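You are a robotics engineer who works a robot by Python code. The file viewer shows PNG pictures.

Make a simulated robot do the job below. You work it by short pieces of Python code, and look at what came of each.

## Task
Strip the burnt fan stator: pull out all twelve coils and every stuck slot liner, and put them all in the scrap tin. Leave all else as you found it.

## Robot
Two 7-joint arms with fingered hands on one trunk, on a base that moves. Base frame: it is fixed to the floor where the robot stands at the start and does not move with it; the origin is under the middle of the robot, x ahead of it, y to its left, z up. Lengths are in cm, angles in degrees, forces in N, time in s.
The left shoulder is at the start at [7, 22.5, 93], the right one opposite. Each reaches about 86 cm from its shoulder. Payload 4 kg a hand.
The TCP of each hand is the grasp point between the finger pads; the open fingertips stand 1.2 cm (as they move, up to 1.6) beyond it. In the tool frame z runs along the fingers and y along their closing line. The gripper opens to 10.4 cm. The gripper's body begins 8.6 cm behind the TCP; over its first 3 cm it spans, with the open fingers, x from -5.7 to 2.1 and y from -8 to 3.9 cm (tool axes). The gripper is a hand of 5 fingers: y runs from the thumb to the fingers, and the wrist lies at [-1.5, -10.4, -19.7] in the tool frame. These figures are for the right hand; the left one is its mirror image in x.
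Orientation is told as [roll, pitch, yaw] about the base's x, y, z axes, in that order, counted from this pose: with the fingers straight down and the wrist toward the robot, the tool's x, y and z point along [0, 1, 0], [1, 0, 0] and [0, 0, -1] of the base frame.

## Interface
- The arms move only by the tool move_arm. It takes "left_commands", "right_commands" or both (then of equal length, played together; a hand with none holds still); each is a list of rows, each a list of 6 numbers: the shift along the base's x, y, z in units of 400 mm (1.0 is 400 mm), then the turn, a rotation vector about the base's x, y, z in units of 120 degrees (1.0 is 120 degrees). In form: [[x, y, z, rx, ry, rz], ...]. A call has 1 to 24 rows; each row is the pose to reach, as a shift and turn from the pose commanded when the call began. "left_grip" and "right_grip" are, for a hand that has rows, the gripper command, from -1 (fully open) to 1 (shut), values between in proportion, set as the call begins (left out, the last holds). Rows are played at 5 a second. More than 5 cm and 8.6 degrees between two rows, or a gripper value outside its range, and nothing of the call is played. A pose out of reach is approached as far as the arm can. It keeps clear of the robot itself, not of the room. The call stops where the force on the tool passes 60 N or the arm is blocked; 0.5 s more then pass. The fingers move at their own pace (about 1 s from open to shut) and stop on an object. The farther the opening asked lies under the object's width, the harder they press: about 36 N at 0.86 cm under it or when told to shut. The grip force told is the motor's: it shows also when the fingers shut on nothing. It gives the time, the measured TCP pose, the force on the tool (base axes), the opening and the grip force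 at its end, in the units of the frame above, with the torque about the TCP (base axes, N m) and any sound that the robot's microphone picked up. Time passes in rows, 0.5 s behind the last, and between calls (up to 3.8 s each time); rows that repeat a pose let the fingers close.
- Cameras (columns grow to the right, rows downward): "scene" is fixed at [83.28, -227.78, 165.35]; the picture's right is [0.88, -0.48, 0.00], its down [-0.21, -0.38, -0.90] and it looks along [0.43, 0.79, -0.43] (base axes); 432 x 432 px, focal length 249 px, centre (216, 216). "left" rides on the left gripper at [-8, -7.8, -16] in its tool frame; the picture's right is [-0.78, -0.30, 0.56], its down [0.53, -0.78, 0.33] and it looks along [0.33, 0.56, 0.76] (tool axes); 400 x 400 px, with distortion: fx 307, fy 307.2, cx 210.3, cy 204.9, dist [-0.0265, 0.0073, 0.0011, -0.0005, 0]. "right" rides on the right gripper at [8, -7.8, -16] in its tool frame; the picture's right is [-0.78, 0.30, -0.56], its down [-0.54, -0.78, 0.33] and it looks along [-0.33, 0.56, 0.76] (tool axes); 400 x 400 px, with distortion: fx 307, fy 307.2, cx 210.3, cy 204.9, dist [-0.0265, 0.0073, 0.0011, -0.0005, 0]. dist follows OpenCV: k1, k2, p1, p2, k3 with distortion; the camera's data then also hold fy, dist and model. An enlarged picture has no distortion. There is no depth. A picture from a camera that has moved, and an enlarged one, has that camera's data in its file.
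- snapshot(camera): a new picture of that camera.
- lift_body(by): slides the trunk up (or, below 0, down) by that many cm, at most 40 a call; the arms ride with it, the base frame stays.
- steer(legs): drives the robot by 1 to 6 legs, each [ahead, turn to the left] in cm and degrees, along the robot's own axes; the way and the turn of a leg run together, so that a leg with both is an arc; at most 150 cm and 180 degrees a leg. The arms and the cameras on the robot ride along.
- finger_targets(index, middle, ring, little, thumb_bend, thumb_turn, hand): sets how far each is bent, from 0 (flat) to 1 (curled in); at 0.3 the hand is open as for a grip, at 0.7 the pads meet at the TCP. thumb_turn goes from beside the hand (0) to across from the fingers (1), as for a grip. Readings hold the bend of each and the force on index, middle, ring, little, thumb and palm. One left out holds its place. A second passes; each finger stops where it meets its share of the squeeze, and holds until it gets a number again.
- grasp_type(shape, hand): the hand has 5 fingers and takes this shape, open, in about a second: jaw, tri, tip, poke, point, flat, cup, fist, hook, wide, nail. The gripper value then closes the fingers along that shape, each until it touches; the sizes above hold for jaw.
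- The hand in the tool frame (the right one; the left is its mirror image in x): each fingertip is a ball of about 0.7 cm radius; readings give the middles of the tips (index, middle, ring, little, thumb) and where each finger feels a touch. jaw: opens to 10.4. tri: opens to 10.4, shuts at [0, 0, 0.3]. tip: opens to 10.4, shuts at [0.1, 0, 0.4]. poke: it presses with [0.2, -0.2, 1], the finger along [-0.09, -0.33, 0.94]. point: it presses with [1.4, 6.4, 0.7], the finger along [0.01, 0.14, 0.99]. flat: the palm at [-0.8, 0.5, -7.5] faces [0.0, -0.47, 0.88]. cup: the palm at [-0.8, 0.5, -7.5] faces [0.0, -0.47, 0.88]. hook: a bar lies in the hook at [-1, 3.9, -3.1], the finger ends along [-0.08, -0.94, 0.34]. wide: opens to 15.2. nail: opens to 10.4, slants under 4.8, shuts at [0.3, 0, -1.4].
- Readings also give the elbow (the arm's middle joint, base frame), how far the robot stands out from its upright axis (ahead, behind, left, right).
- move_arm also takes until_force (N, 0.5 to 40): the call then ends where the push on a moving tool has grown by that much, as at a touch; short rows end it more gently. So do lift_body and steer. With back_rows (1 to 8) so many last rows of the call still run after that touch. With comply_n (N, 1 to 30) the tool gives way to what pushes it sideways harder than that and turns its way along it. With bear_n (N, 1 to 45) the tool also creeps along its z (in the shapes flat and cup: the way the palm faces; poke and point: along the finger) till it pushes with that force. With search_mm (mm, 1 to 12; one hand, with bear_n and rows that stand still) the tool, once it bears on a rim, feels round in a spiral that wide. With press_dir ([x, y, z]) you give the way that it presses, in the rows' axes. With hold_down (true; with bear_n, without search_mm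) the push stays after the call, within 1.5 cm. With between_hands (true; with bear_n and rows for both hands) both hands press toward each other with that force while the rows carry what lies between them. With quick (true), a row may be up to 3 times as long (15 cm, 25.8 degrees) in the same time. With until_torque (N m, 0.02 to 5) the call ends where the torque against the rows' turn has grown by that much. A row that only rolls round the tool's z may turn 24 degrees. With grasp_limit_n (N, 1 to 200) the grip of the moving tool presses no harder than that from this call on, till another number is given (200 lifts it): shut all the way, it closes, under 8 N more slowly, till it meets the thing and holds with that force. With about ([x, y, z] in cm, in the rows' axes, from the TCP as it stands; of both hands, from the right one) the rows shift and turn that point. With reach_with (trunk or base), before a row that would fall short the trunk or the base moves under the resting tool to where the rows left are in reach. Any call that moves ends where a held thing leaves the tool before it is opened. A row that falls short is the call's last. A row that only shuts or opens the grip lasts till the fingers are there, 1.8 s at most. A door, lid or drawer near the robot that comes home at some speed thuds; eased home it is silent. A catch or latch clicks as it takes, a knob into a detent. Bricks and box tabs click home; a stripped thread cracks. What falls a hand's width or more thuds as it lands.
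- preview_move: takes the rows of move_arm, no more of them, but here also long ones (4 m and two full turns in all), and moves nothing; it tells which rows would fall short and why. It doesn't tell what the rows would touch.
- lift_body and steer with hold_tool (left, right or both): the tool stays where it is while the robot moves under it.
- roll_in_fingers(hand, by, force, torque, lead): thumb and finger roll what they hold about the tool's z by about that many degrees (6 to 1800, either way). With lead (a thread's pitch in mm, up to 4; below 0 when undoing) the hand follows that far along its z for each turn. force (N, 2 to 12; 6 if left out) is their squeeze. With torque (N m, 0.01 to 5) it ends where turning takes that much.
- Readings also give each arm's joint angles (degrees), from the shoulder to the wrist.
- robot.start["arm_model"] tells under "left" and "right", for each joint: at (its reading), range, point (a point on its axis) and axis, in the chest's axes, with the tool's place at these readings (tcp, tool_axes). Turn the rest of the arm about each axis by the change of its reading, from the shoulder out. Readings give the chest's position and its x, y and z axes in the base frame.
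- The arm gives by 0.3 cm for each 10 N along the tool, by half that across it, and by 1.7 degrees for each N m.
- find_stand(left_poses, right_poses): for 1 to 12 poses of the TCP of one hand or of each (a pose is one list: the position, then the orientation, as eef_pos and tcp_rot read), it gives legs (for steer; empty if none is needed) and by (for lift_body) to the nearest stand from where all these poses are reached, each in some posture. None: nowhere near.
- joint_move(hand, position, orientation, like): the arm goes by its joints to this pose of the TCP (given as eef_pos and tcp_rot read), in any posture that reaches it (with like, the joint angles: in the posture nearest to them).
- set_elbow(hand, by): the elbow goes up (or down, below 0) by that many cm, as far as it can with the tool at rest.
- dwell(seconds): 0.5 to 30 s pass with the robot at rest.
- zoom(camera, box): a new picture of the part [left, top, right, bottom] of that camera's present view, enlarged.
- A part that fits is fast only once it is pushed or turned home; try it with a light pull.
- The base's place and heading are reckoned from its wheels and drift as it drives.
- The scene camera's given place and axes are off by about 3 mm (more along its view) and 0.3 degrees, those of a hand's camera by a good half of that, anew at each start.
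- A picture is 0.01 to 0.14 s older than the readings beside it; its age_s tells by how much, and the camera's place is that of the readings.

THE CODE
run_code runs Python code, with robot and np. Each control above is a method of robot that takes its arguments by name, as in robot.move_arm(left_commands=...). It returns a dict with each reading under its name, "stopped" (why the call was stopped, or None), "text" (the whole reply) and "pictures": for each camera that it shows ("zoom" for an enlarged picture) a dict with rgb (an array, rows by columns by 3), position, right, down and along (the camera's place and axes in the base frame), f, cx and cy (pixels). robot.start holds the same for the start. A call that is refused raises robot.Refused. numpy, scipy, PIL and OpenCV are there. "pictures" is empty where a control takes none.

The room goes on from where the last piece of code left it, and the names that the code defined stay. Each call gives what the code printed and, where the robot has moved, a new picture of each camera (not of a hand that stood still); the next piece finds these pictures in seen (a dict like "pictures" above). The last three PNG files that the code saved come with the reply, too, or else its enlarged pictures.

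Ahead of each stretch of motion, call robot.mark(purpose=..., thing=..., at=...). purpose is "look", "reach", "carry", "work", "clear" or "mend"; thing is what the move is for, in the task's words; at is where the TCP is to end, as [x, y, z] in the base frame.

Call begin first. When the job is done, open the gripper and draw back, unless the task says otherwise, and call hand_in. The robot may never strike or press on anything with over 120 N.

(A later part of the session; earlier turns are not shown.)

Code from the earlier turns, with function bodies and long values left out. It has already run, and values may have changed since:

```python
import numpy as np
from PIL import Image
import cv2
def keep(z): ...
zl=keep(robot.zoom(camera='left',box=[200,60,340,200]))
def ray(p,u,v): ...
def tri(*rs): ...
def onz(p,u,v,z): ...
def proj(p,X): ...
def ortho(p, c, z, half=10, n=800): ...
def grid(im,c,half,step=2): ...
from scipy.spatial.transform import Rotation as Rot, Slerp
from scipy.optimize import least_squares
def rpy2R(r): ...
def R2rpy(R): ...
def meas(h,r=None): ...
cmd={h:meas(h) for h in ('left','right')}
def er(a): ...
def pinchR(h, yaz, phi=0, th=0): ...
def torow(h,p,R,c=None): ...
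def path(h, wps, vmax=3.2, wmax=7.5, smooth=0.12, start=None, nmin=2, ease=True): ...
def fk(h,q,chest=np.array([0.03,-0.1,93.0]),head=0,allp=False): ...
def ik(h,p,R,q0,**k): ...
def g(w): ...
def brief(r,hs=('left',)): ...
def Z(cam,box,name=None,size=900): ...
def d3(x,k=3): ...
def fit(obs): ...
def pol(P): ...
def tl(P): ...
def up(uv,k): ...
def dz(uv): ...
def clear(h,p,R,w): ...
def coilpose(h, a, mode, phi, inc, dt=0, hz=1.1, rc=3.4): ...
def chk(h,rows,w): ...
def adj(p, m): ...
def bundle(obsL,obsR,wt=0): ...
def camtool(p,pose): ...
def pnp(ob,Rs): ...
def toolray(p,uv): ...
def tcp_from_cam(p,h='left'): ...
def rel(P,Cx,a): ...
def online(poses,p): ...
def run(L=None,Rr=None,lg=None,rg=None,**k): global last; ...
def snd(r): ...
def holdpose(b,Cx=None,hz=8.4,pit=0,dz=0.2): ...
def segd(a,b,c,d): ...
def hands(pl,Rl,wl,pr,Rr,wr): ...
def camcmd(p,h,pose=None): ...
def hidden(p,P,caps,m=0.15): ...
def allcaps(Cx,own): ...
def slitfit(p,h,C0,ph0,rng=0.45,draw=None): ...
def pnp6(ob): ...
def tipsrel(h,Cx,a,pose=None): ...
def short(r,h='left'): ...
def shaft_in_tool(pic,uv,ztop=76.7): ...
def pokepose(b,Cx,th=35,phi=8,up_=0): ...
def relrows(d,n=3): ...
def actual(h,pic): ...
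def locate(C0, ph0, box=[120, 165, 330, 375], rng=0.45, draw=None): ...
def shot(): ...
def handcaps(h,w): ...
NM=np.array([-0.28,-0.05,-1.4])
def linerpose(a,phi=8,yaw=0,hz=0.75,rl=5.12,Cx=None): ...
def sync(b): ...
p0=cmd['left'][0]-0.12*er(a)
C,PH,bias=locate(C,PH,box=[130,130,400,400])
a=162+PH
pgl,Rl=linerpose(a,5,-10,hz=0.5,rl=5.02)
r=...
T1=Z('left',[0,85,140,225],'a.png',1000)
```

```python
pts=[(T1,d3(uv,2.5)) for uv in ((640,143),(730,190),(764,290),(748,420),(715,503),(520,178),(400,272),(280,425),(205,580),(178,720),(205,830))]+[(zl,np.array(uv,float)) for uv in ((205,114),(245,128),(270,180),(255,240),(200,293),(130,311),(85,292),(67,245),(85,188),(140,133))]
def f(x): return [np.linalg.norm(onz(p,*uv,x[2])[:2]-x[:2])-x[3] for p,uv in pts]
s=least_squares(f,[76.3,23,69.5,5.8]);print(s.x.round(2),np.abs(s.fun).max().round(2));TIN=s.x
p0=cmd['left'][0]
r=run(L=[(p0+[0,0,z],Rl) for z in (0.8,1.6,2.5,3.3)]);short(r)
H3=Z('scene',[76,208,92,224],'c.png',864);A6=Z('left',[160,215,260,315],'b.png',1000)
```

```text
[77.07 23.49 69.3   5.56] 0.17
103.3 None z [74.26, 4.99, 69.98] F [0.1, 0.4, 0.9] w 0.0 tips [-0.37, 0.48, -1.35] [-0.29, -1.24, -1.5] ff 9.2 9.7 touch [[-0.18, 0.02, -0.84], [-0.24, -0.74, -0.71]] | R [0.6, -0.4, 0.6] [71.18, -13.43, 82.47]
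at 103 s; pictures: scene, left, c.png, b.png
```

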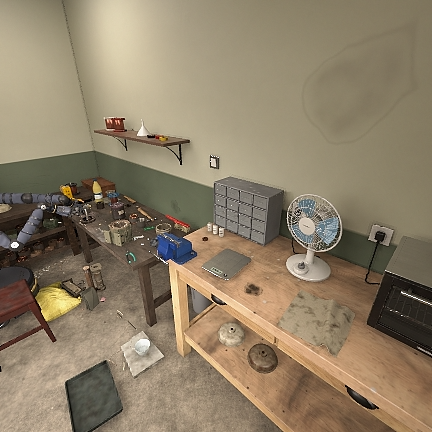

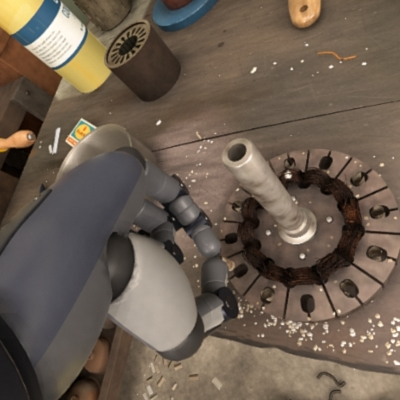

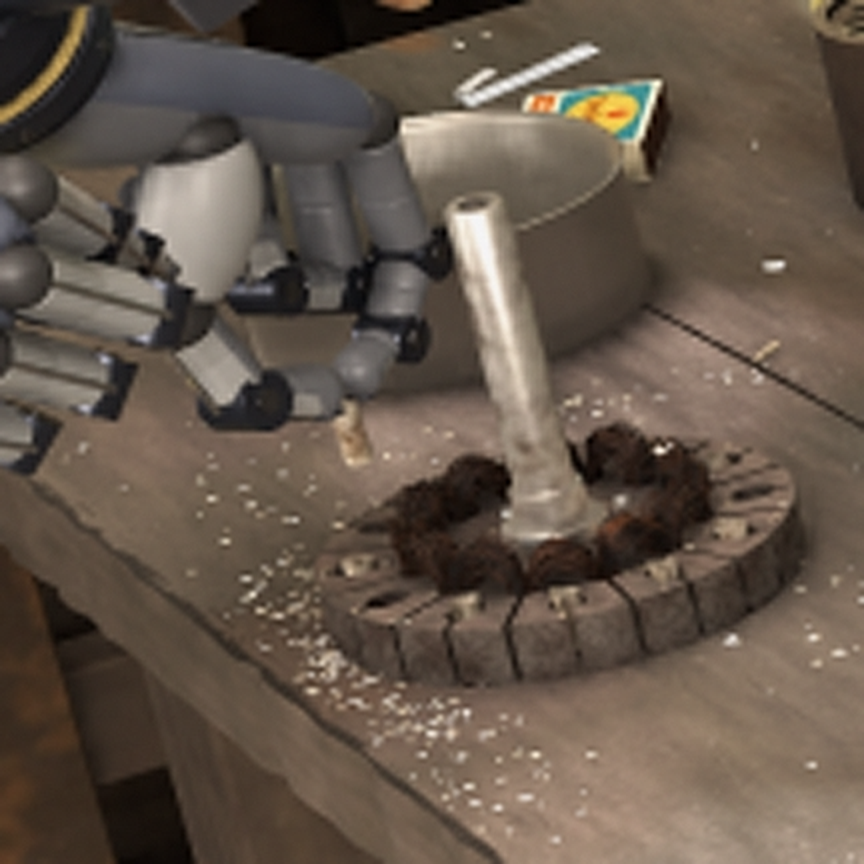

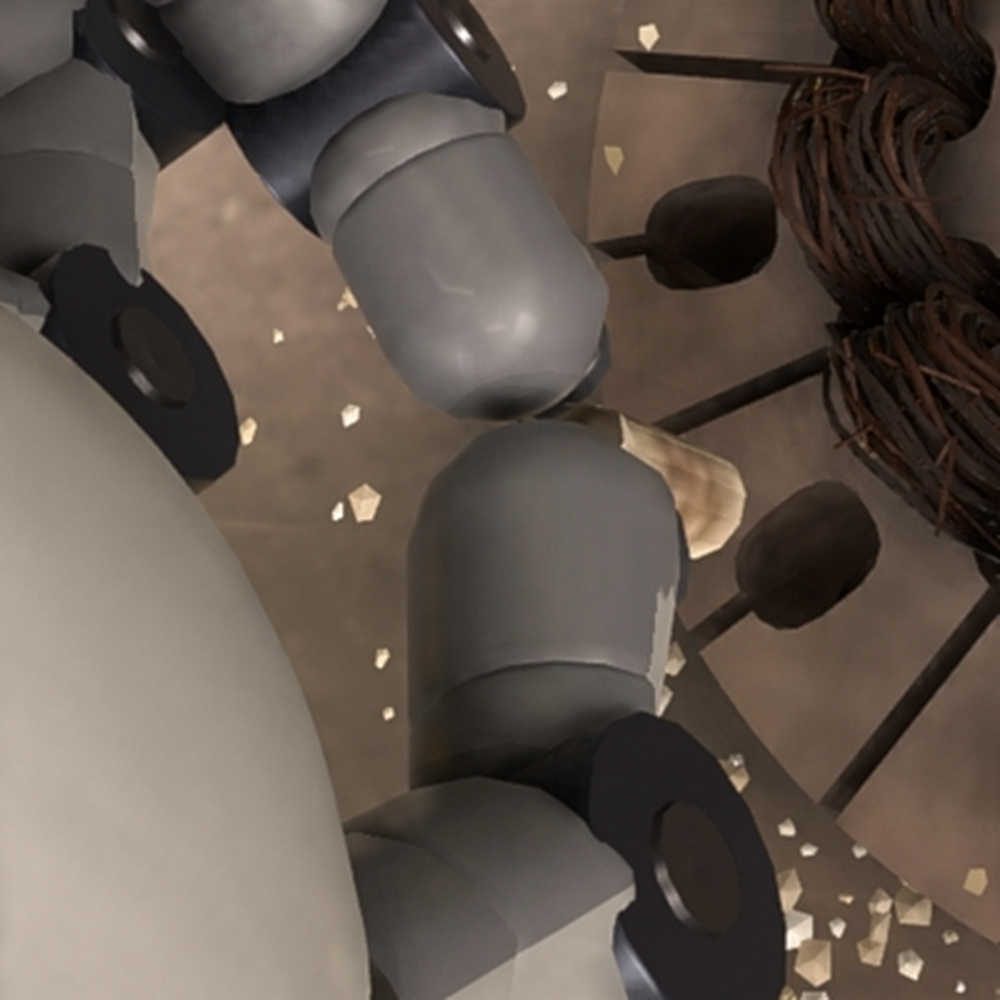

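```python
def tinpose(R,mid,z,off=(0,0)): return np.array([TIN[0]+off[0],TIN[1]+off[1],z])-R@mid
Rt=pinchR('left',10,8,0)
pt=tinpose(Rt,NM,70.0,(-0.3,-0.5))
robot.mark(purpose='carry',thing='slot liner to the scrap tin',at=list(pt))
Rm=Slerp([0,1],Rot.from_matrix([Rl,Rt]))(0.5).as_matrix()
rows=path('left',[(np.array([75.0,13,71.9]),Rm),(pt+[0,-2.2,3.2],Rt),(pt,Rt)],vmax=3.0)
print([ (p+R@NM).round(1).tolist() for p,R in rows])
r=run(L=rows);short(r)
A6=Z('left',[110,150,330,370],'a.png',1000)
if r['left_finger forces'][0]>3:
    robot.mark(purpose='clear',thing='let the slot liner go',at=list(pt+[0,0,2.5]))
    r=run(L=[(pt,Rt)],lg=g(1.75));short(r)
A6=Z('left',[110,150,330,370],'b.png',1000)
```

```text
[[74.4, 6.2, 71.7], [74.7, 8.8, 72.3], [74.9, 11.3, 72.9], [75.3, 13.9, 73.2], [75.8, 16.5, 73.3], [76.4, 19.1, 73.2], [76.7, 21.2, 72.2], [76.8, 22.5, 70.8], [76.8, 23.0, 70.0]]
105.5 None z [76.96, 22.9, 68.54] F [-0.4, 1.3, 0.7] w 0.0 tips [-0.42, 0.53, -1.46] [-0.27, -1.19, -1.55] ff 9.0 9.8 touch [[-0.15, 0.03, -0.88], [-0.33, -0.75, -0.82]] | R [1.1, -0.6, 0.6] [71.2, -13.41, 82.46]
107.0 None z [76.96, 22.87, 68.52] F [-0.3, 0.0, -1.2] w 1.74 tips [-0.32, 1.62, -1.28] [-0.17, -1.65, -1.51] ff 0.0 0.0 touch [] | R [0.2, 0.5, 0.2] [71.19, -13.41, 82.46]
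at 107 s; pictures: scene, left, a.png, b.png
```

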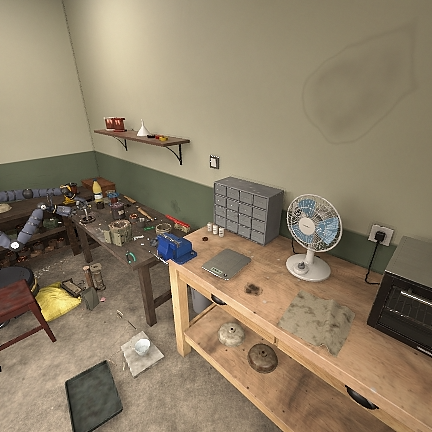

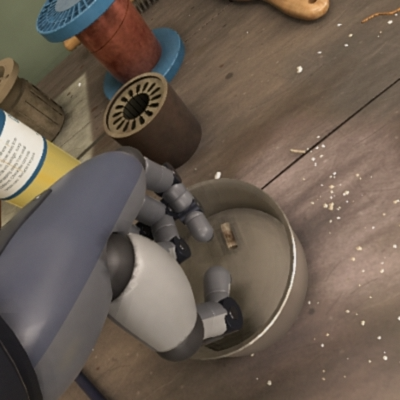

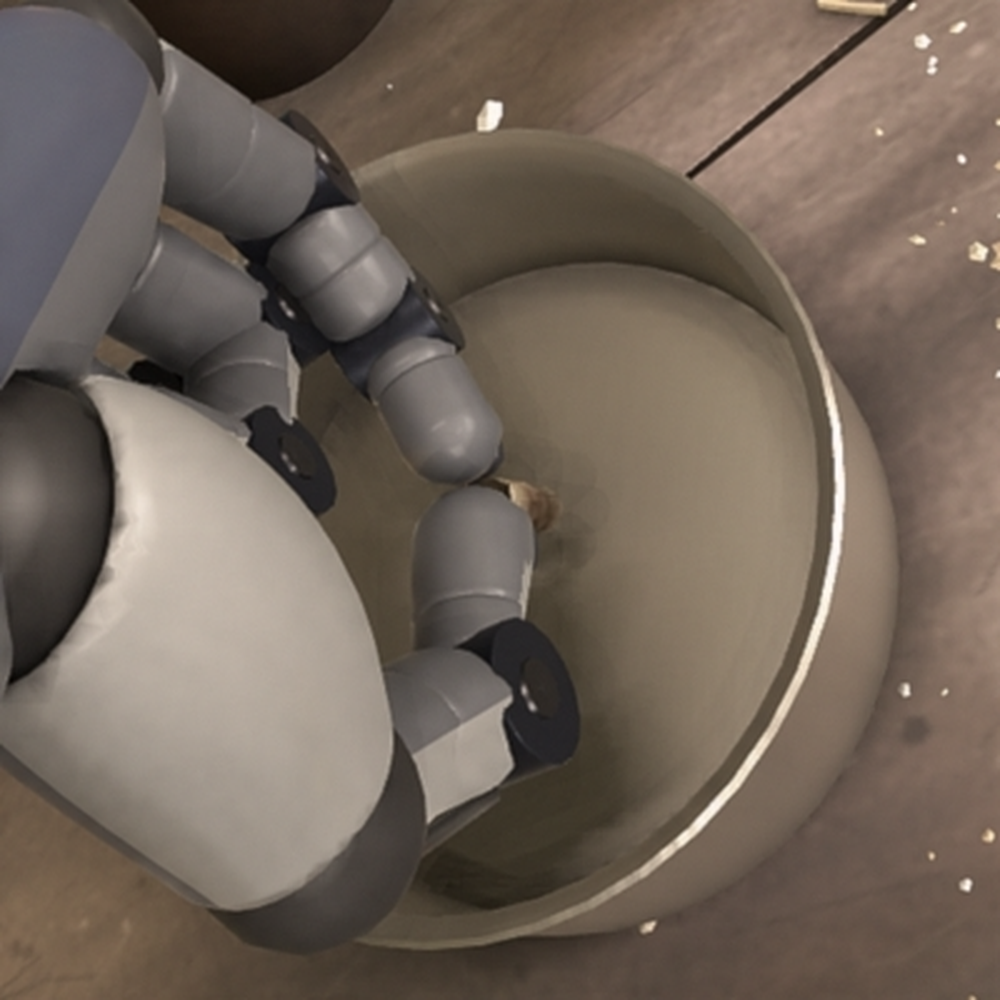

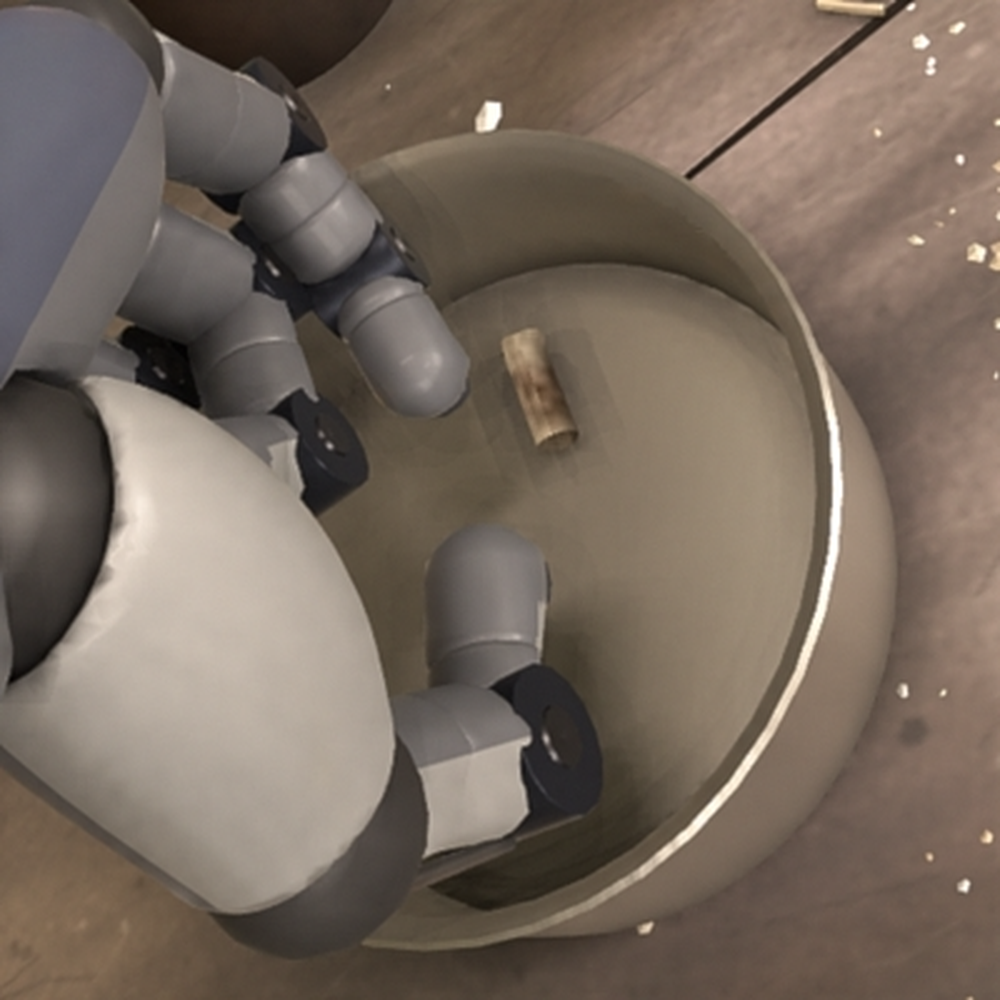

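```python
B0A=204;PIT=35
CRoff=np.array([-0.15,0.0,0])
ph,Rh=holdpose(B0A,np.r_[C[:2],66.65]+CRoff,pit=PIT,hz=8.6,dz=0.35)
pre=ph+1.2*er(B0A)+[0,0,0.3]
rowsR=path('right',[(ph+5*er(B0A+10)+[0,0,3.5],Rh),(pre,Rh)],vmax=2.8)
rowsL=path('left',[(cmd['left'][0]+[0,0,3.5],cmd['left'][1])],vmax=2)
print([float(hands(*rowsL[-1],1.7,*w,3)[0]) for w in rowsR],chk('right',rowsR,3.2))
print(robot.preview_move(right_commands=[torow('right',*w) for w in rowsR+[holdpose(b,np.r_[C[:2],66.65],pit=PIT,hz=9.2) for b in (204,215,230,245,260,268)]])['text'][:200])
robot.mark(purpose='reach',thing='shaft of the fan stator, to turn it',at=list(ph))
last=robot.grasp_type(shape='tri',hand='right')
r=run(L=rowsL,Rr=rowsR,rg=g(3.1));brief(r,('right',));print(cmd['right'][0])
B2=Z('right',[130,190,270,330],'b.png',1000)
```

```text
[24.5, 22.2, 19.8, 17.3, 14.7, 11.5, 9.3, 7.9, 7.3] [14.76, 12.34, 9.99, 7.77, 5.76, 3.94, 2.27, 1.34, 1.04]
every row is in reach
right fingertips at the last pose, as now bent (base frame): [[78.6, 2.5, 76.0], [78.0, -2.2, 78.0], [77.7, -3.8, 77.1], [77.4, -5.0, 76.6], [78.2, -0.9, 78.9]]
t 110.3 stopped None
right [77.19, 1.68, 75.8] [54.9, -0.1, -65.9] F [-0.4, 0.1, -0.2] T [0.02, -0.02, -0.02] w 3.19 gf 0.0
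  tips [[0.87, 2.25, 0.43], [-0.87, 2.29, 0.4], [-2.46, -0.62, -5.53], [-3.6, -0.83, -6.26], [0.0, -2.27, 0.28]] bend [0.58, 0.58, 0.95, 0.96, 0.58, 1.0] ff [0.1, 0.0, 0.0, 0.0, 0.0, 0.1] q [63.9, -4.3, -55.9, 59.8, -9.7, -78.7, 135.0]
[77.12980691  1.70495238 75.75075175]
at 110 s; pictures: scene, right, left, b.png
```

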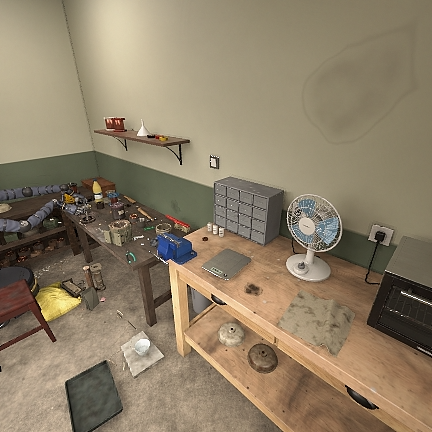

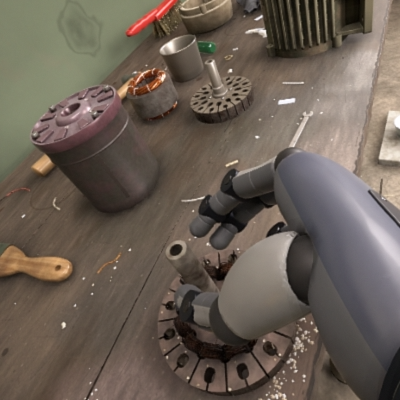

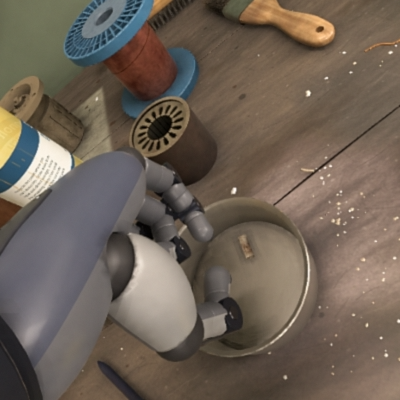

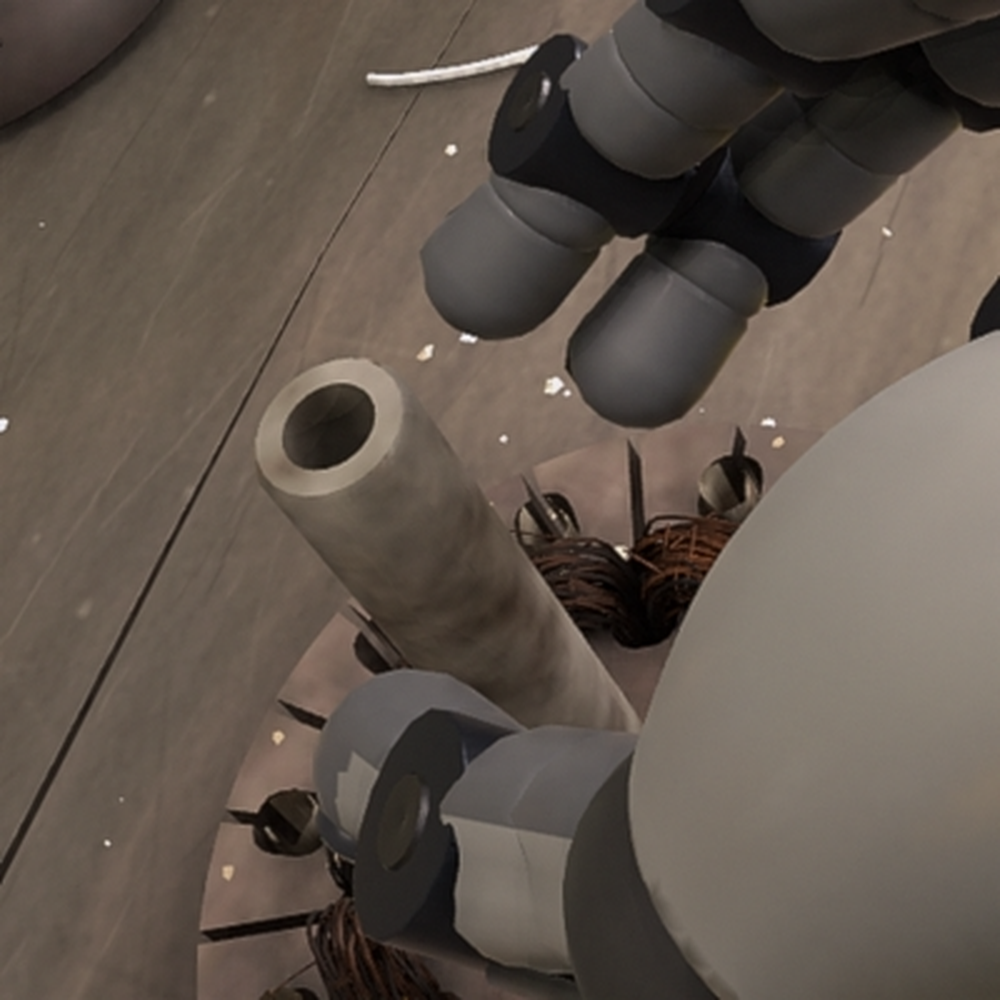

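```python
from scipy import ndimage as ndi
def findtop(h,guess,ztop=76.75,save=None):
    pic0=robot.snapshot(camera=h)['pictures'][h];pa=actual(h,pic0)
    u,v=proj(camcmd(pic0,h,pa),np.r_[guess[:2],ztop])[0]
    u,v=np.clip([u,v],35,365)
    pic=camcmd(Z(h,[u-35,v-35,u+35,v+35]),h,pa)
    n=120;half=1.8;o=ortho(pic,guess,ztop,half,n).astype(float).mean(2)
    yy,xx=np.mgrid[-30:31,-30:31];rr=np.hypot(xx,yy)*2*half/(n-1)
    k=((rr>0.55)&(rr<0.75))/((rr>0.55)&(rr<0.75)).sum()-((rr>0.28)&(rr<0.47))/((rr>0.28)&(rr<0.47)).sum()
    sc=ndi.convolve(o,k,mode='nearest');sc[:15]=sc[-15:]=0;sc[:,:15]=sc[:,-15:]=0
    i,j=np.unravel_index(sc.argmax(),sc.shape);t=np.linspace(half,-half,n)
    P=np.array([guess[0]+t[i],guess[1]+t[j],ztop])
    if save:
        im=pic['rgb'].copy();cv2.circle(im,tuple(int(x) for x in proj(pic,P)[0]),3,(0,255,0),-1);Image.fromarray(im).save(save)
    print('top',P.round(2),'score',round(sc.max()),'bias',(pa[0]-cmd[h][0]).round(2));return P,pa[0]-cmd[h][0]
P,bR=findtop('right',C,save='a.png');print(onz(camcmd(B2,'right',actual('right',B2)),*d3((329,426),2.5),76.75))
if np.linalg.norm(P[:2]-C[:2])<0.6:
    cmd['right']=(cmd['right'][0]+bR,cmd['right'][1]);CR=np.r_[P[:2],66.7]
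    ph,Rh=holdpose(B0A,CR,pit=PIT,hz=8.6,dz=0.33)
    r=run(Rr=path('right',[(ph,Rh)],vmax=0.6,ease=False)+[(ph,Rh)]);short(r,'right')
    r=run(Rr=[(ph,Rh)],rg=1,grasp_limit_n=25);brief(r,('right',));print(r.get('right_touch'))
    B2=Z('right',[130,190,270,330],'b.png',1000)
```

```text
top [78.74  2.2  76.75] score 65 bias [ 0.09 -0.12  0.13]
[78.71993183  2.1790333  76.75      ]
111.2 None z [78.35, 2.31, 75.52] F [-0.4, 0.1, 0.2] w 3.19 tips [0.87, 2.25, 0.43] [0.0, -2.27, 0.28] ff 0.0 0.1 touch [] | R [-0.4, 0.1, 0.2] [78.35, 2.31, 75.52]
t 112.7 stopped None
right [78.4, 2.32, 75.3] [54.8, -0.1, -65.9] F [1.0, 0.0, 0.1] T [-0.02, 0.02, 0.01] w 1.26 gf 24.6
  tips [[0.97, 1.15, 0.23], [-0.84, 1.15, 0.33], [-2.55, -0.76, -5.76], [-3.53, -0.82, -6.41], [0.01, -1.24, 0.25]] bend [0.67, 0.67, 0.97, 0.98, 0.65, 1.0] ff [9.3, 9.4, 0.0, 0.0, 18.3, 0.0] q [67.7, -5.1, -61.4, 53.9, -4.9, -75.8, 138.7]
[[0.7, 0.7, 0.12], [-0.78, 0.89, 0.48], None, None, [0.1, -0.7, 0.26]]
at 113 s; pictures: scene, right, a.png, b.png
```

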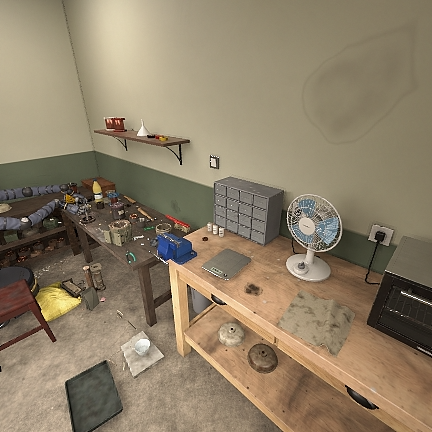

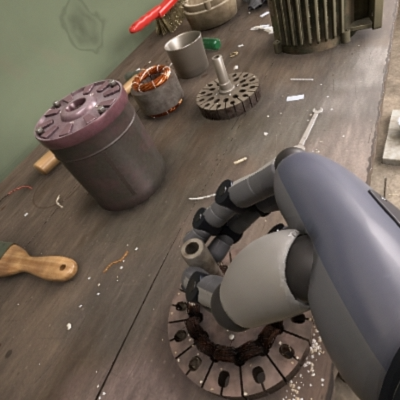

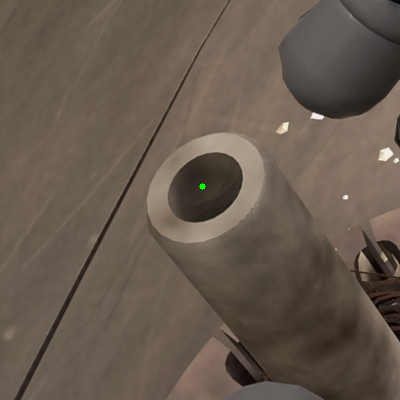

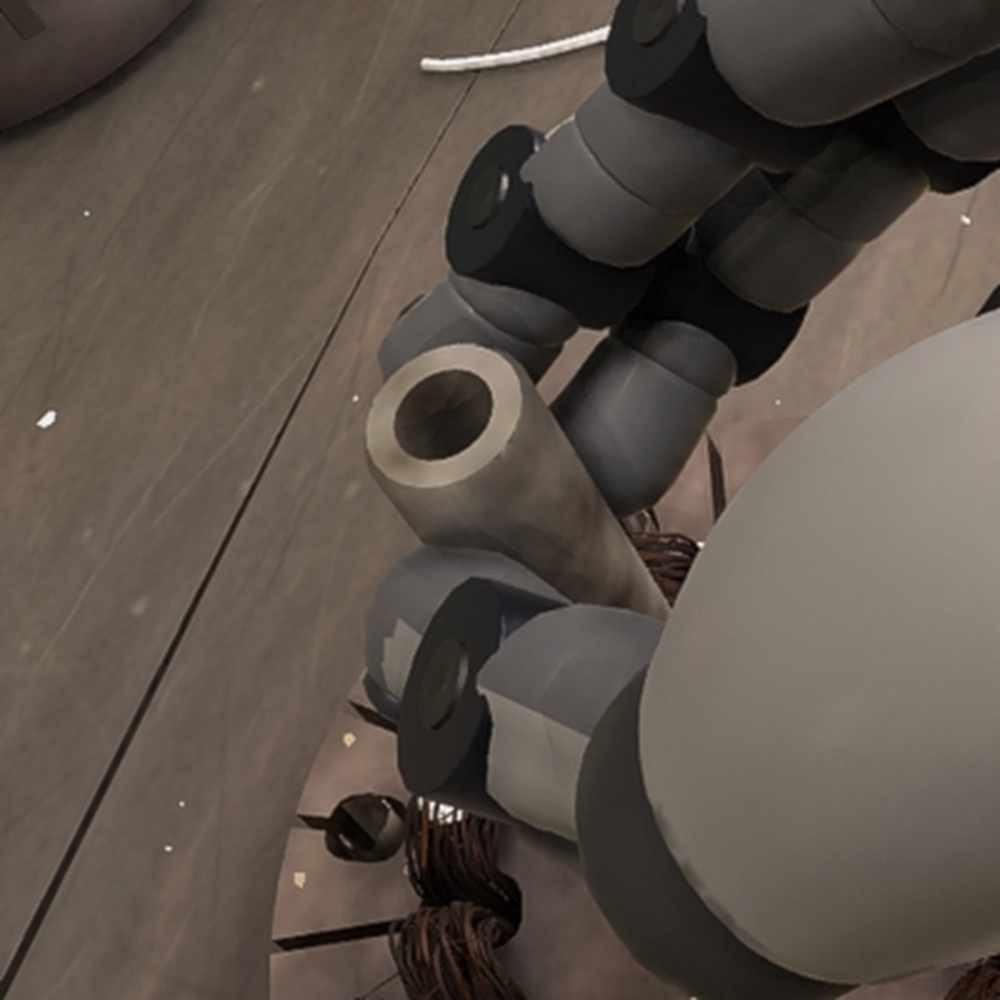

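```python
def turnrows(b0,b1,Cx,lift,hz=8.6,dz=0.33,n=10,C1=None):
    C1=Cx if C1 is None else C1
    u=np.linspace(0,1,n+1)[1:];u=0.5*u+0.5*(3*u**2-2*u**3)
    return [holdpose(b0+(b1-b0)*x,Cx+(C1-Cx)*x+[0,0,lift],pit=PIT,hz=hz,dz=dz) for x in u]
robot.mark(purpose='work',thing='turn the fan stator',at=list(holdpose(264,CR,pit=PIT,hz=8.6)[0]))
r=run(Rr=[(ph+[0,0,z],Rh) for z in (0.5,1.0,1.4,1.7)]);short(r,'right');print(r['right_finger forces'])
if r['right_wrist_force'][2]<-9 and r['right_finger forces'][4]>12:
    rows=turnrows(B0A,264,CR,1.7)
    pe,Re=holdpose(264,CR,pit=PIT,hz=8.6,dz=0.33)
    r=run(Rr=rows+[(pe+[0,0,z],Re) for z in (1.2,0.6,0.15,-0.05)]);short(r,'right');print(r['right_finger forces'])
B2=Z('right',[100,170,330,400],'b.png',1000);H3=Z('scene',[68,196,104,232],'c.png',864)
```

```text
114.9 None z [78.42, 2.15, 77.03] F [-0.9, -0.3, -15.0] w 1.04 tips [0.79, 1.01, 0.27] [-0.19, -1.11, 0.2] ff 10.2 20.2 touch [[0.62, 0.65, 0.06], [-0.7, 0.8, 0.42], [-0.15, -0.6, 0.16]] | R [-0.9, -0.3, -15.0] [78.42, 2.15, 77.03]
[10.2, 12.5, 0.0, 0.1, 20.2, 0.0]
118.2 None z [78.62, 2.0, 75.81] F [0.2, 1.1, -7.9] w 0.96 tips [0.85, 1.17, 0.41] [-0.08, -1.19, 0.2] ff 11.2 21.1 touch [[0.72, 0.69, 0.18], [-0.84, 0.71, 0.37], [-0.03, -0.75, 0.24]] | R [0.2, 1.1, -7.9] [78.62, 2.0, 75.81]
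[11.2, 13.5, 0.1, 0.0, 21.1, 0.1]
at 118 s; pictures: scene, right, b.png, c.png
```

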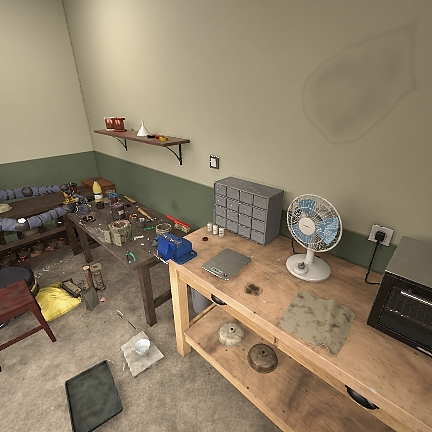

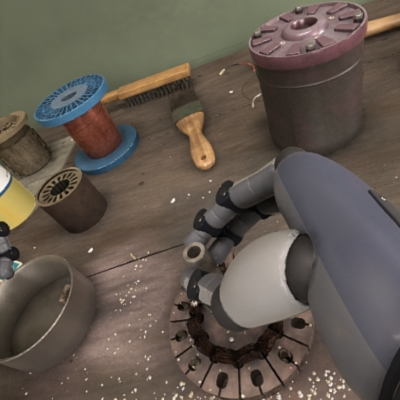

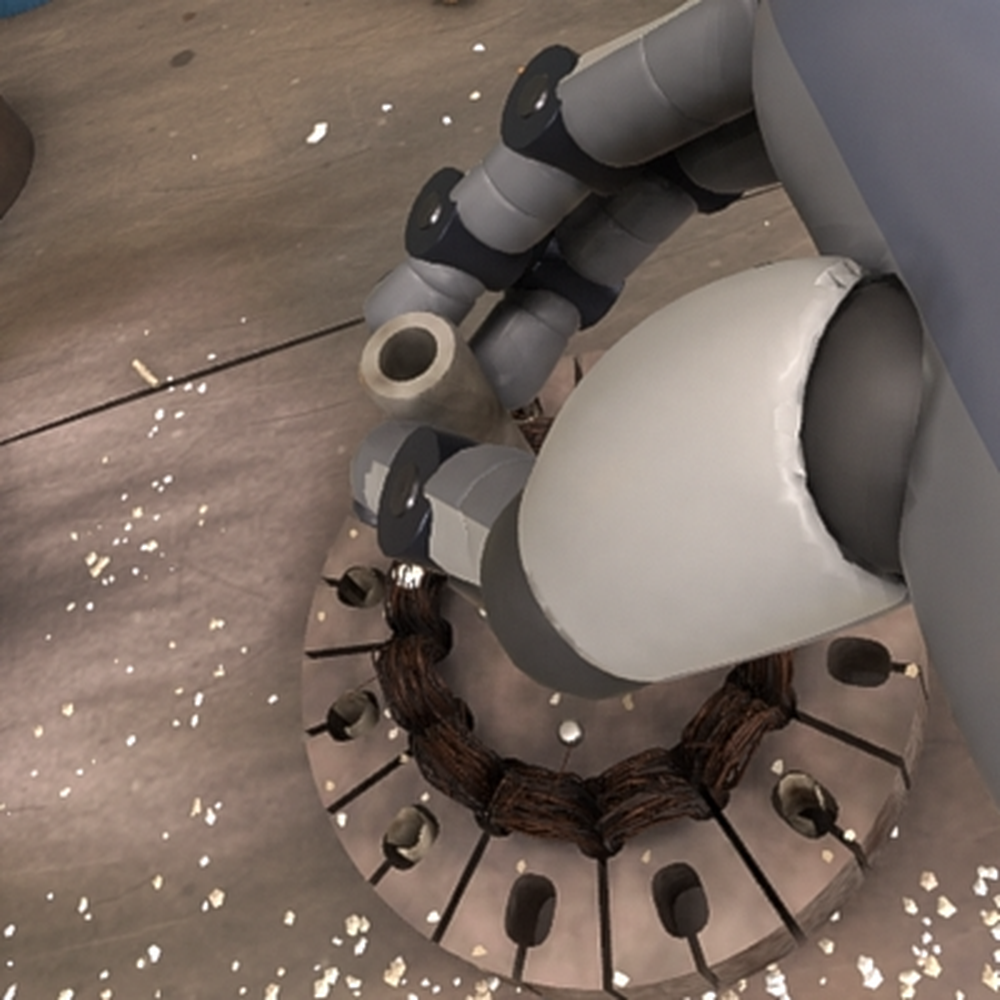

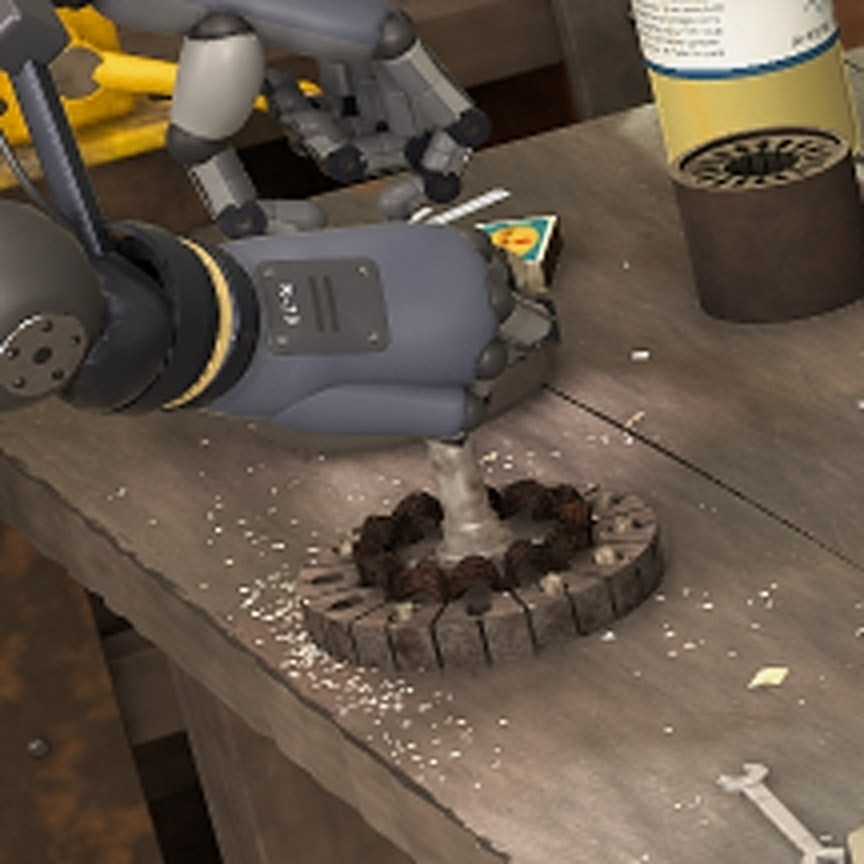

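```python
pe=cmd['right'][0]
r=run(Rr=[(pe-[0,0,z],Re) for z in (0.3,0.55,0.55)]);short(r,'right')
PH=PH+60
robot.mark(purpose='clear',thing='let the shaft go',at=[77,-10,83])
r=run(Rr=[cmd['right']],rg=g(3.3));short(r,'right')
Rp=pokepose(228,C,29,5)[1];pw=np.array([77,-10,83.])
rowsR=path('right',[(cmd['right'][0]+3*er(264)+[0,0,2],Re),(pw,Rp)],vmax=2.6)
a=102+PH
pgl,Rl=linerpose(a,5,-2,hz=0.75);hov=pgl+[0,0,2.2]
rowsL=path('left',[(np.array([74.5,12,71.5]),Slerp([0,1],Rot.from_matrix([cmd['left'][1],Rl]))(0.7).as_matrix()),(hov,Rl)],vmax=2.6)
rowsL=[cmd['left']]*max(0,len(rowsR)+1-len(rowsL))+rowsL
n=max(len(rowsL),len(rowsR));cl=[float(hands(*rowsL[min(i,len(rowsL)-1)],1.7,*rowsR[min(i,len(rowsR)-1)],3.3)[0]) for i in range(n)];print(len(rowsL),len(rowsR),cl,chk('left',rowsL,1.7))
assert min(cl)>1
robot.mark(purpose='reach',thing='stuck slot liner',at=list(pgl))
r=run(L=rowsL,Rr=rowsR);brief(r,('left','right'))
C,PH,bias=locate(C,PH,box=[130,130,400,400],draw='a.png');sync(bias)
```

```text
118.8 None z [78.46, 2.03, 75.61] F [2.7, 2.7, 0.7] w 0.97 tips [0.85, 1.17, 0.41] [0.12, -1.23, 0.22] ff 12.4 21.5 touch [[0.72, 0.68, 0.13], [-0.83, 0.72, 0.46], [0.17, -0.71, 0.22]] | R [2.7, 2.7, 0.7] [78.46, 2.03, 75.61]
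121.8 None z [78.48, 2.07, 75.56] F [-0.2, -0.5, -0.4] w 3.48 tips [0.8, 2.31, 0.4] [-0.02, -2.52, 0.23] ff 0.0 0.0 touch [] | R [-0.2, -0.5, -0.4] [78.48, 2.07, 75.56]
13 12 [17.9, 18.5, 19.3, 20.0, 19.2, 17.0, 14.4, 11.5, 8.7, 6.3, 4.0, 2.3, 1.6] [17.5, 17.5, 17.5, 17.5, 16.27, 14.07, 12.29, 10.09, 8.01, 6.43, 4.87, 3.62, 3.06]
t 124.8 stopped None
left [74.05, 4.92, 68.15] [-5.4, 0.0, 57.4] F [-0.6, 0.0, 0.4] T [-0.02, 0.04, 0.03] w 1.74 gf 0.0
  tips [[-0.32, 1.62, -1.28], [0.83, -0.39, -4.8], [2.55, -0.67, -5.53], [3.67, -0.82, -6.28], [-0.17, -1.65, -1.51]] bend [0.72, 0.93, 0.95, 0.96, 0.5, 1.0] ff [0.0, 0.1, 0.0, 0.0, 0.0, 0.0] q [82.8, -13.2, -79.8, 19.8, 39.3, -83.7, 94.8]
right [76.88, -9.97, 83.04] [4.8, -29.1, 48.0] F [-0.3, 0.6, -0.6] T [0.0, -0.03, 0.04] w 3.48 gf 0.1
  tips [[0.8, 2.31, 0.4], [-0.89, 2.45, 0.29], [-2.58, -0.66, -5.47], [-3.55, -0.83, -6.12], [-0.02, -2.52, 0.23]] bend [0.58, 0.57, 0.95, 0.96, 0.55, 1.0] ff [0.0, 0.0, 0.1, 0.0, 0.0, 0.0] q [77.0, 22.2, -50.7, 49.1, 98.1, -52.2, -38.8]
fit [78.74  2.37 44.64] n 26 inl 26 sd [0.01 0.01 0.07]
bias [-0.04  0.   -0.07]
at 125 s; pictures: scene, right, left, a.png
```

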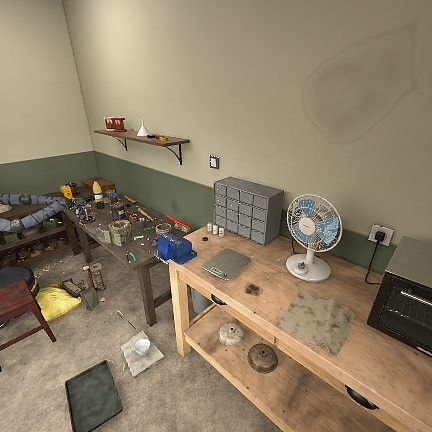

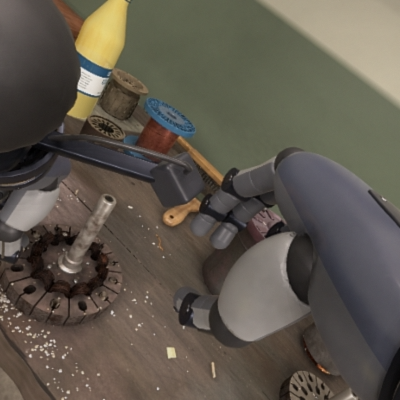

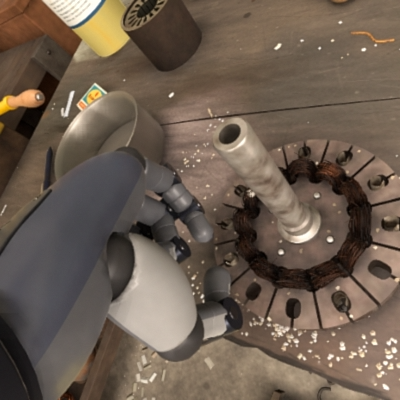

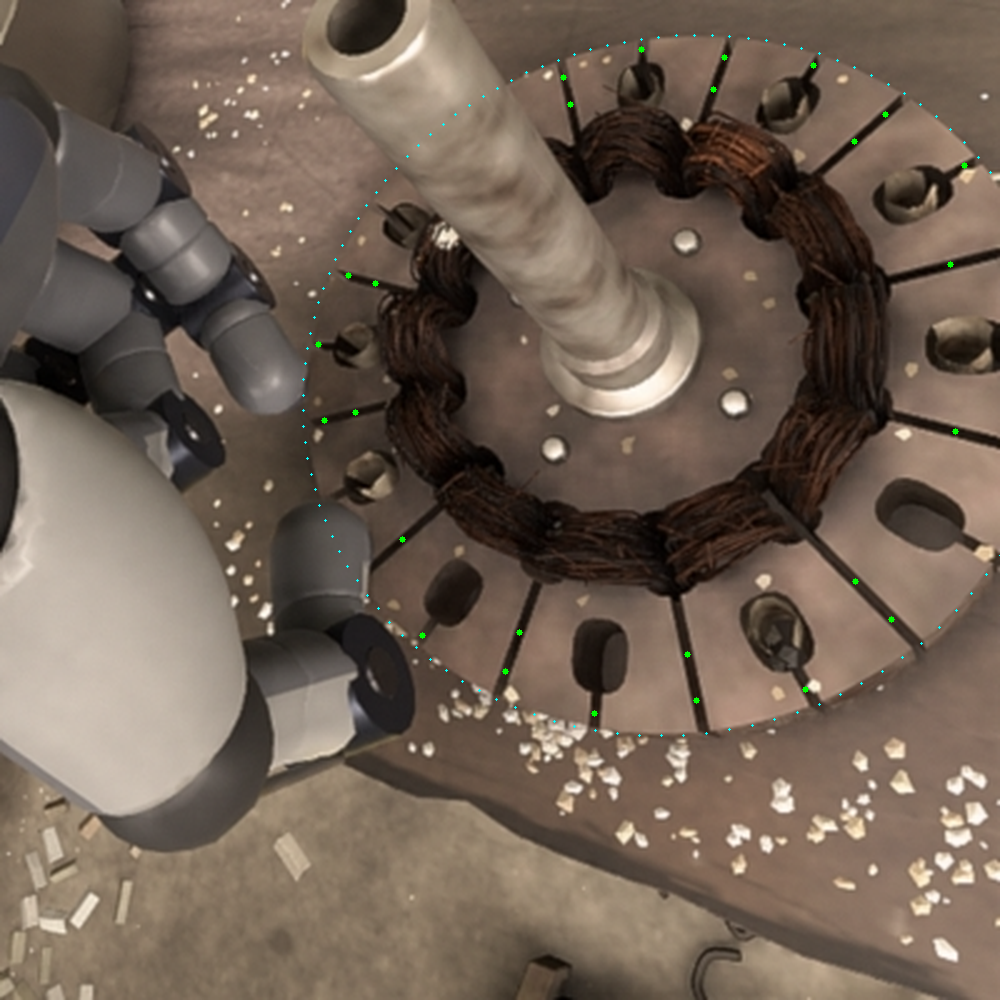

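```python
def pull_liner(a0,yaw=-2,phi=5,rl=5.06):
    a=a0+PH;pg,R=linerpose(a,phi,yaw,hz=0.5,rl=rl)
    r=run(L=path('left',[(pg+[0,0,1.3],R),(pg,R)],vmax=0.8));short(r)
    Z('left',[160,215,260,315],'a.png',700)
    robot.mark(purpose='work',thing='pull out a stuck slot liner',at=list(pg+[0,0,3.6]))
    r=run(L=[(pg-[0,0,.15],R)]+[(pg-[0,0,.3],R)]*7,lg=1,grasp_limit_n=24);short(r);print(r['left_grip_force'])
    Z('left',[160,215,260,315],'b.png',700)
    if r['left_finger forces'][0]<4: return False
    r=run(L=[(pg+[0,0,z],R) for z in (0.05,0.35,0.6,0.85,1.15,1.6,2.3,3.1,3.8)]);short(r)
    Z('left',[160,215,260,315],'c.png',700)
    ok=not r['stopped'] and r['left_finger forces'][0]>3
    if r['stopped']: cmd['left']=(meas('left')[0],R)
    return ok
print(pull_liner(102))
```

```text
126.1 None z [74.43, 5.37, 66.13] F [-1.5, 1.7, 4.8] w 1.79 tips [-0.34, 1.59, -1.39] [-0.17, -1.65, -1.51] ff 4.9 0.0 touch [[-0.54, 1.99, -0.87]] | R [-0.6, -0.5, -0.8] [76.84, -9.93, 83.07]
128.2 None z [74.43, 5.27, 66.0] F [-5.2, 3.8, 9.4] w 0.24 tips [-0.39, 0.46, -1.41] [-0.21, -1.25, -1.6] ff 24.2 21.8 touch [[-0.28, 0.01, -0.83], [-0.32, -0.7, -1.0]] | R [-0.1, -0.5, 0.2] [76.75, -10.0, 83.04]
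24.1
130.6 None z [74.37, 5.19, 69.71] F [-0.1, -0.2, -0.1] w 0.02 tips [-0.44, 0.41, -1.44] [-0.34, -1.24, -1.51] ff 8.5 8.5 touch [[-0.28, -0.06, -0.82], [-0.34, -0.66, -0.91]] | R [0.2, 0.3, -0.9] [76.92, -9.94, 83.04]
heard pop
True
at 131 s; pictures: scene, left, a.png, b.png, c.png
```

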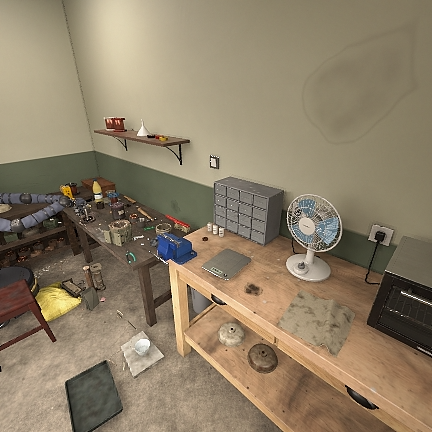

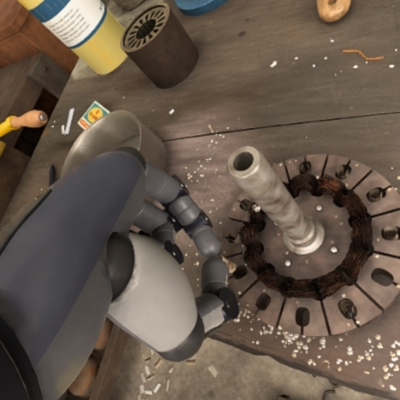

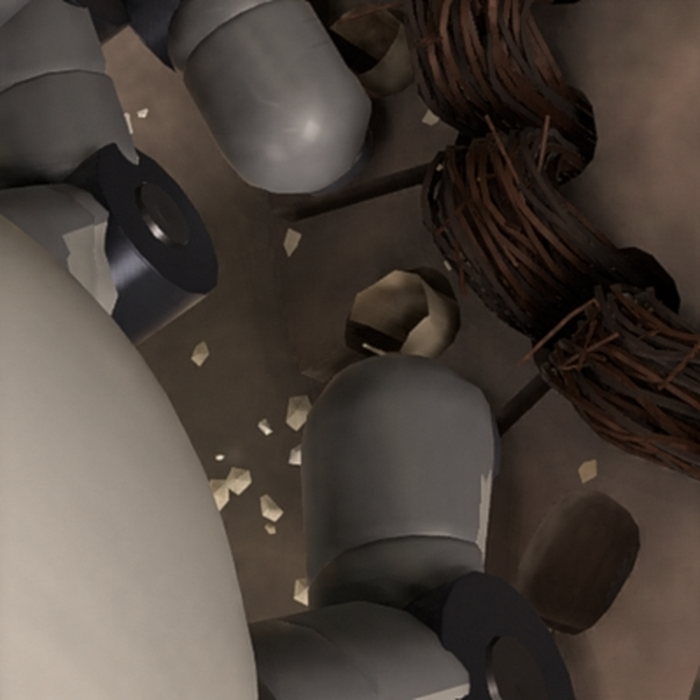

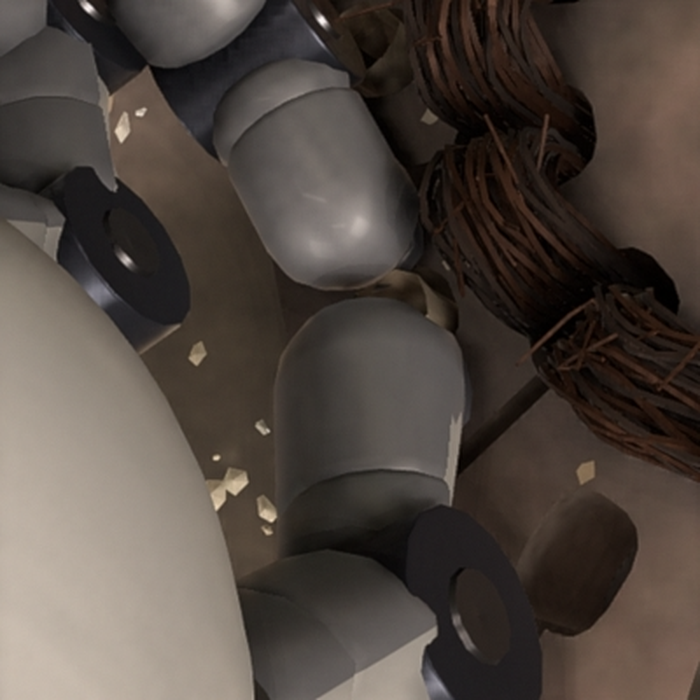

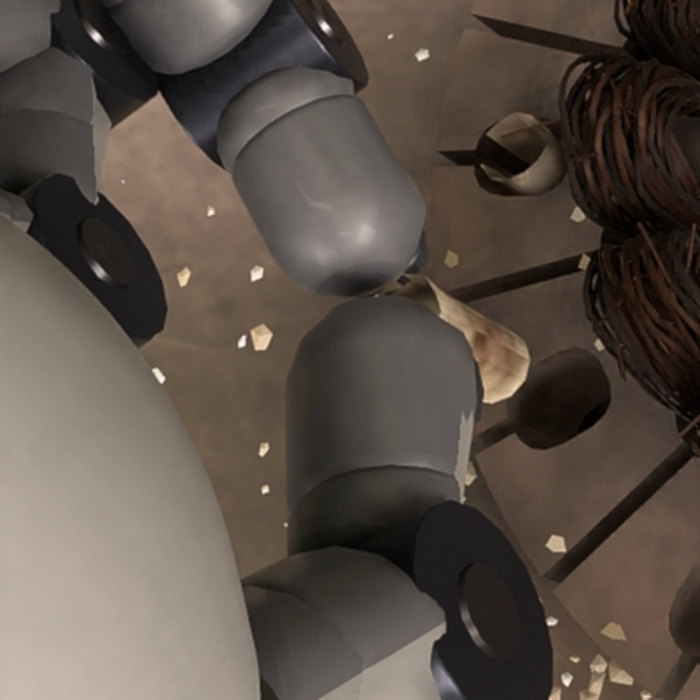

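```python
def mixR(A,B,u): return Slerp([0,1],Rot.from_matrix([A,B]))(u).as_matrix()
def to_tin(Rt,mid,thing,wopen,z=70.0,off=(-0.3,-0.5),zc=73.3):
    p0,Ra=cmd['left'];pt=tinpose(Rt,mid,z,off);m0=p0+Ra@mid
    robot.mark(purpose='carry',thing=thing+' to the scrap tin',at=list(pt))
    Rm=mixR(Ra,Rt,0.45)
    m1=np.array([min(m0[0]+0.7,76.0),max(13,m0[1]+3.5),zc])
    rows=path('left',[(m1-Rm@mid,Rm),(pt+[0,-2.2,zc-z-0.1],Rt),(pt,Rt)],vmax=3.0)
    r=run(L=rows);short(r)
    if r['stopped'] or r['left_finger forces'][0]<2: print('LOST?');return False
    robot.mark(purpose='clear',thing='let the '+thing+' go',at=list(pt+[0,0,2.5]))
    r=run(L=[(pt,Rt)]*2,lg=g(wopen));short(r)
    return True
def hover_liner(a0,yaw=-2,phi=5,Rr=None):
    global C,PH
    a=a0+PH;pg,R=linerpose(a,phi,yaw,hz=0.75);hov=pg+[0,0,2.2];p0,Ra=cmd['left']
    robot.mark(purpose='reach',thing='stuck slot liner',at=list(pg))
    rows=path('left',[(p0+[0,-1.5,2.6],mixR(Ra,R,0.1)),(np.array([hov[0]-0.3,13.0,70.8]),mixR(Ra,R,0.7)),(hov,R)],vmax=2.8)
    r=run(L=rows,Rr=Rr);short(r)
    C,PH,b=locate(C,PH,box=[130,130,400,400]);sync(b)
if to_tin(pinchR('left',20,8,0),NM,'slot liner',1.75):
    Z('left',[110,150,330,370],'d.png',700)
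    hover_liner(72)
    Z('left',[130,130,400,400],'e.png',700)
```

```text
132.7 None z [76.73, 23.04, 68.68] F [-0.1, 0.6, 0.0] w 0.03 tips [-0.44, 0.41, -1.44] [-0.34, -1.24, -1.51] ff 8.7 8.6 touch [[-0.33, -0.06, -0.82], [-0.44, -0.71, -0.8]] | R [0.0, -0.1, -0.6] [76.93, -9.94, 83.05]
134.2 None z [76.74, 23.02, 68.71] F [-0.3, -0.3, 0.1] w 1.78 tips [-0.23, 1.59, -1.37] [-0.25, -1.74, -1.46] ff 0.0 0.0 touch [] | R [0.0, 0.0, 0.7] [76.92, -9.94, 83.04]
136.3 None z [76.45, 7.09, 68.17] F [0.1, 0.1, -0.7] w 1.81 tips [-0.23, 1.59, -1.37] [-0.25, -1.74, -1.46] ff 0.0 0.1 touch [] | R [0.6, -0.3, -0.7] [76.93, -9.95, 83.04]
fit [78.67  2.18 44.61] n 26 inl 26 sd [0.01 0.01 0.07]
bias [ 0.09 -0.04 -0.02]
at 136 s; pictures: scene, left, d.png, e.png
```

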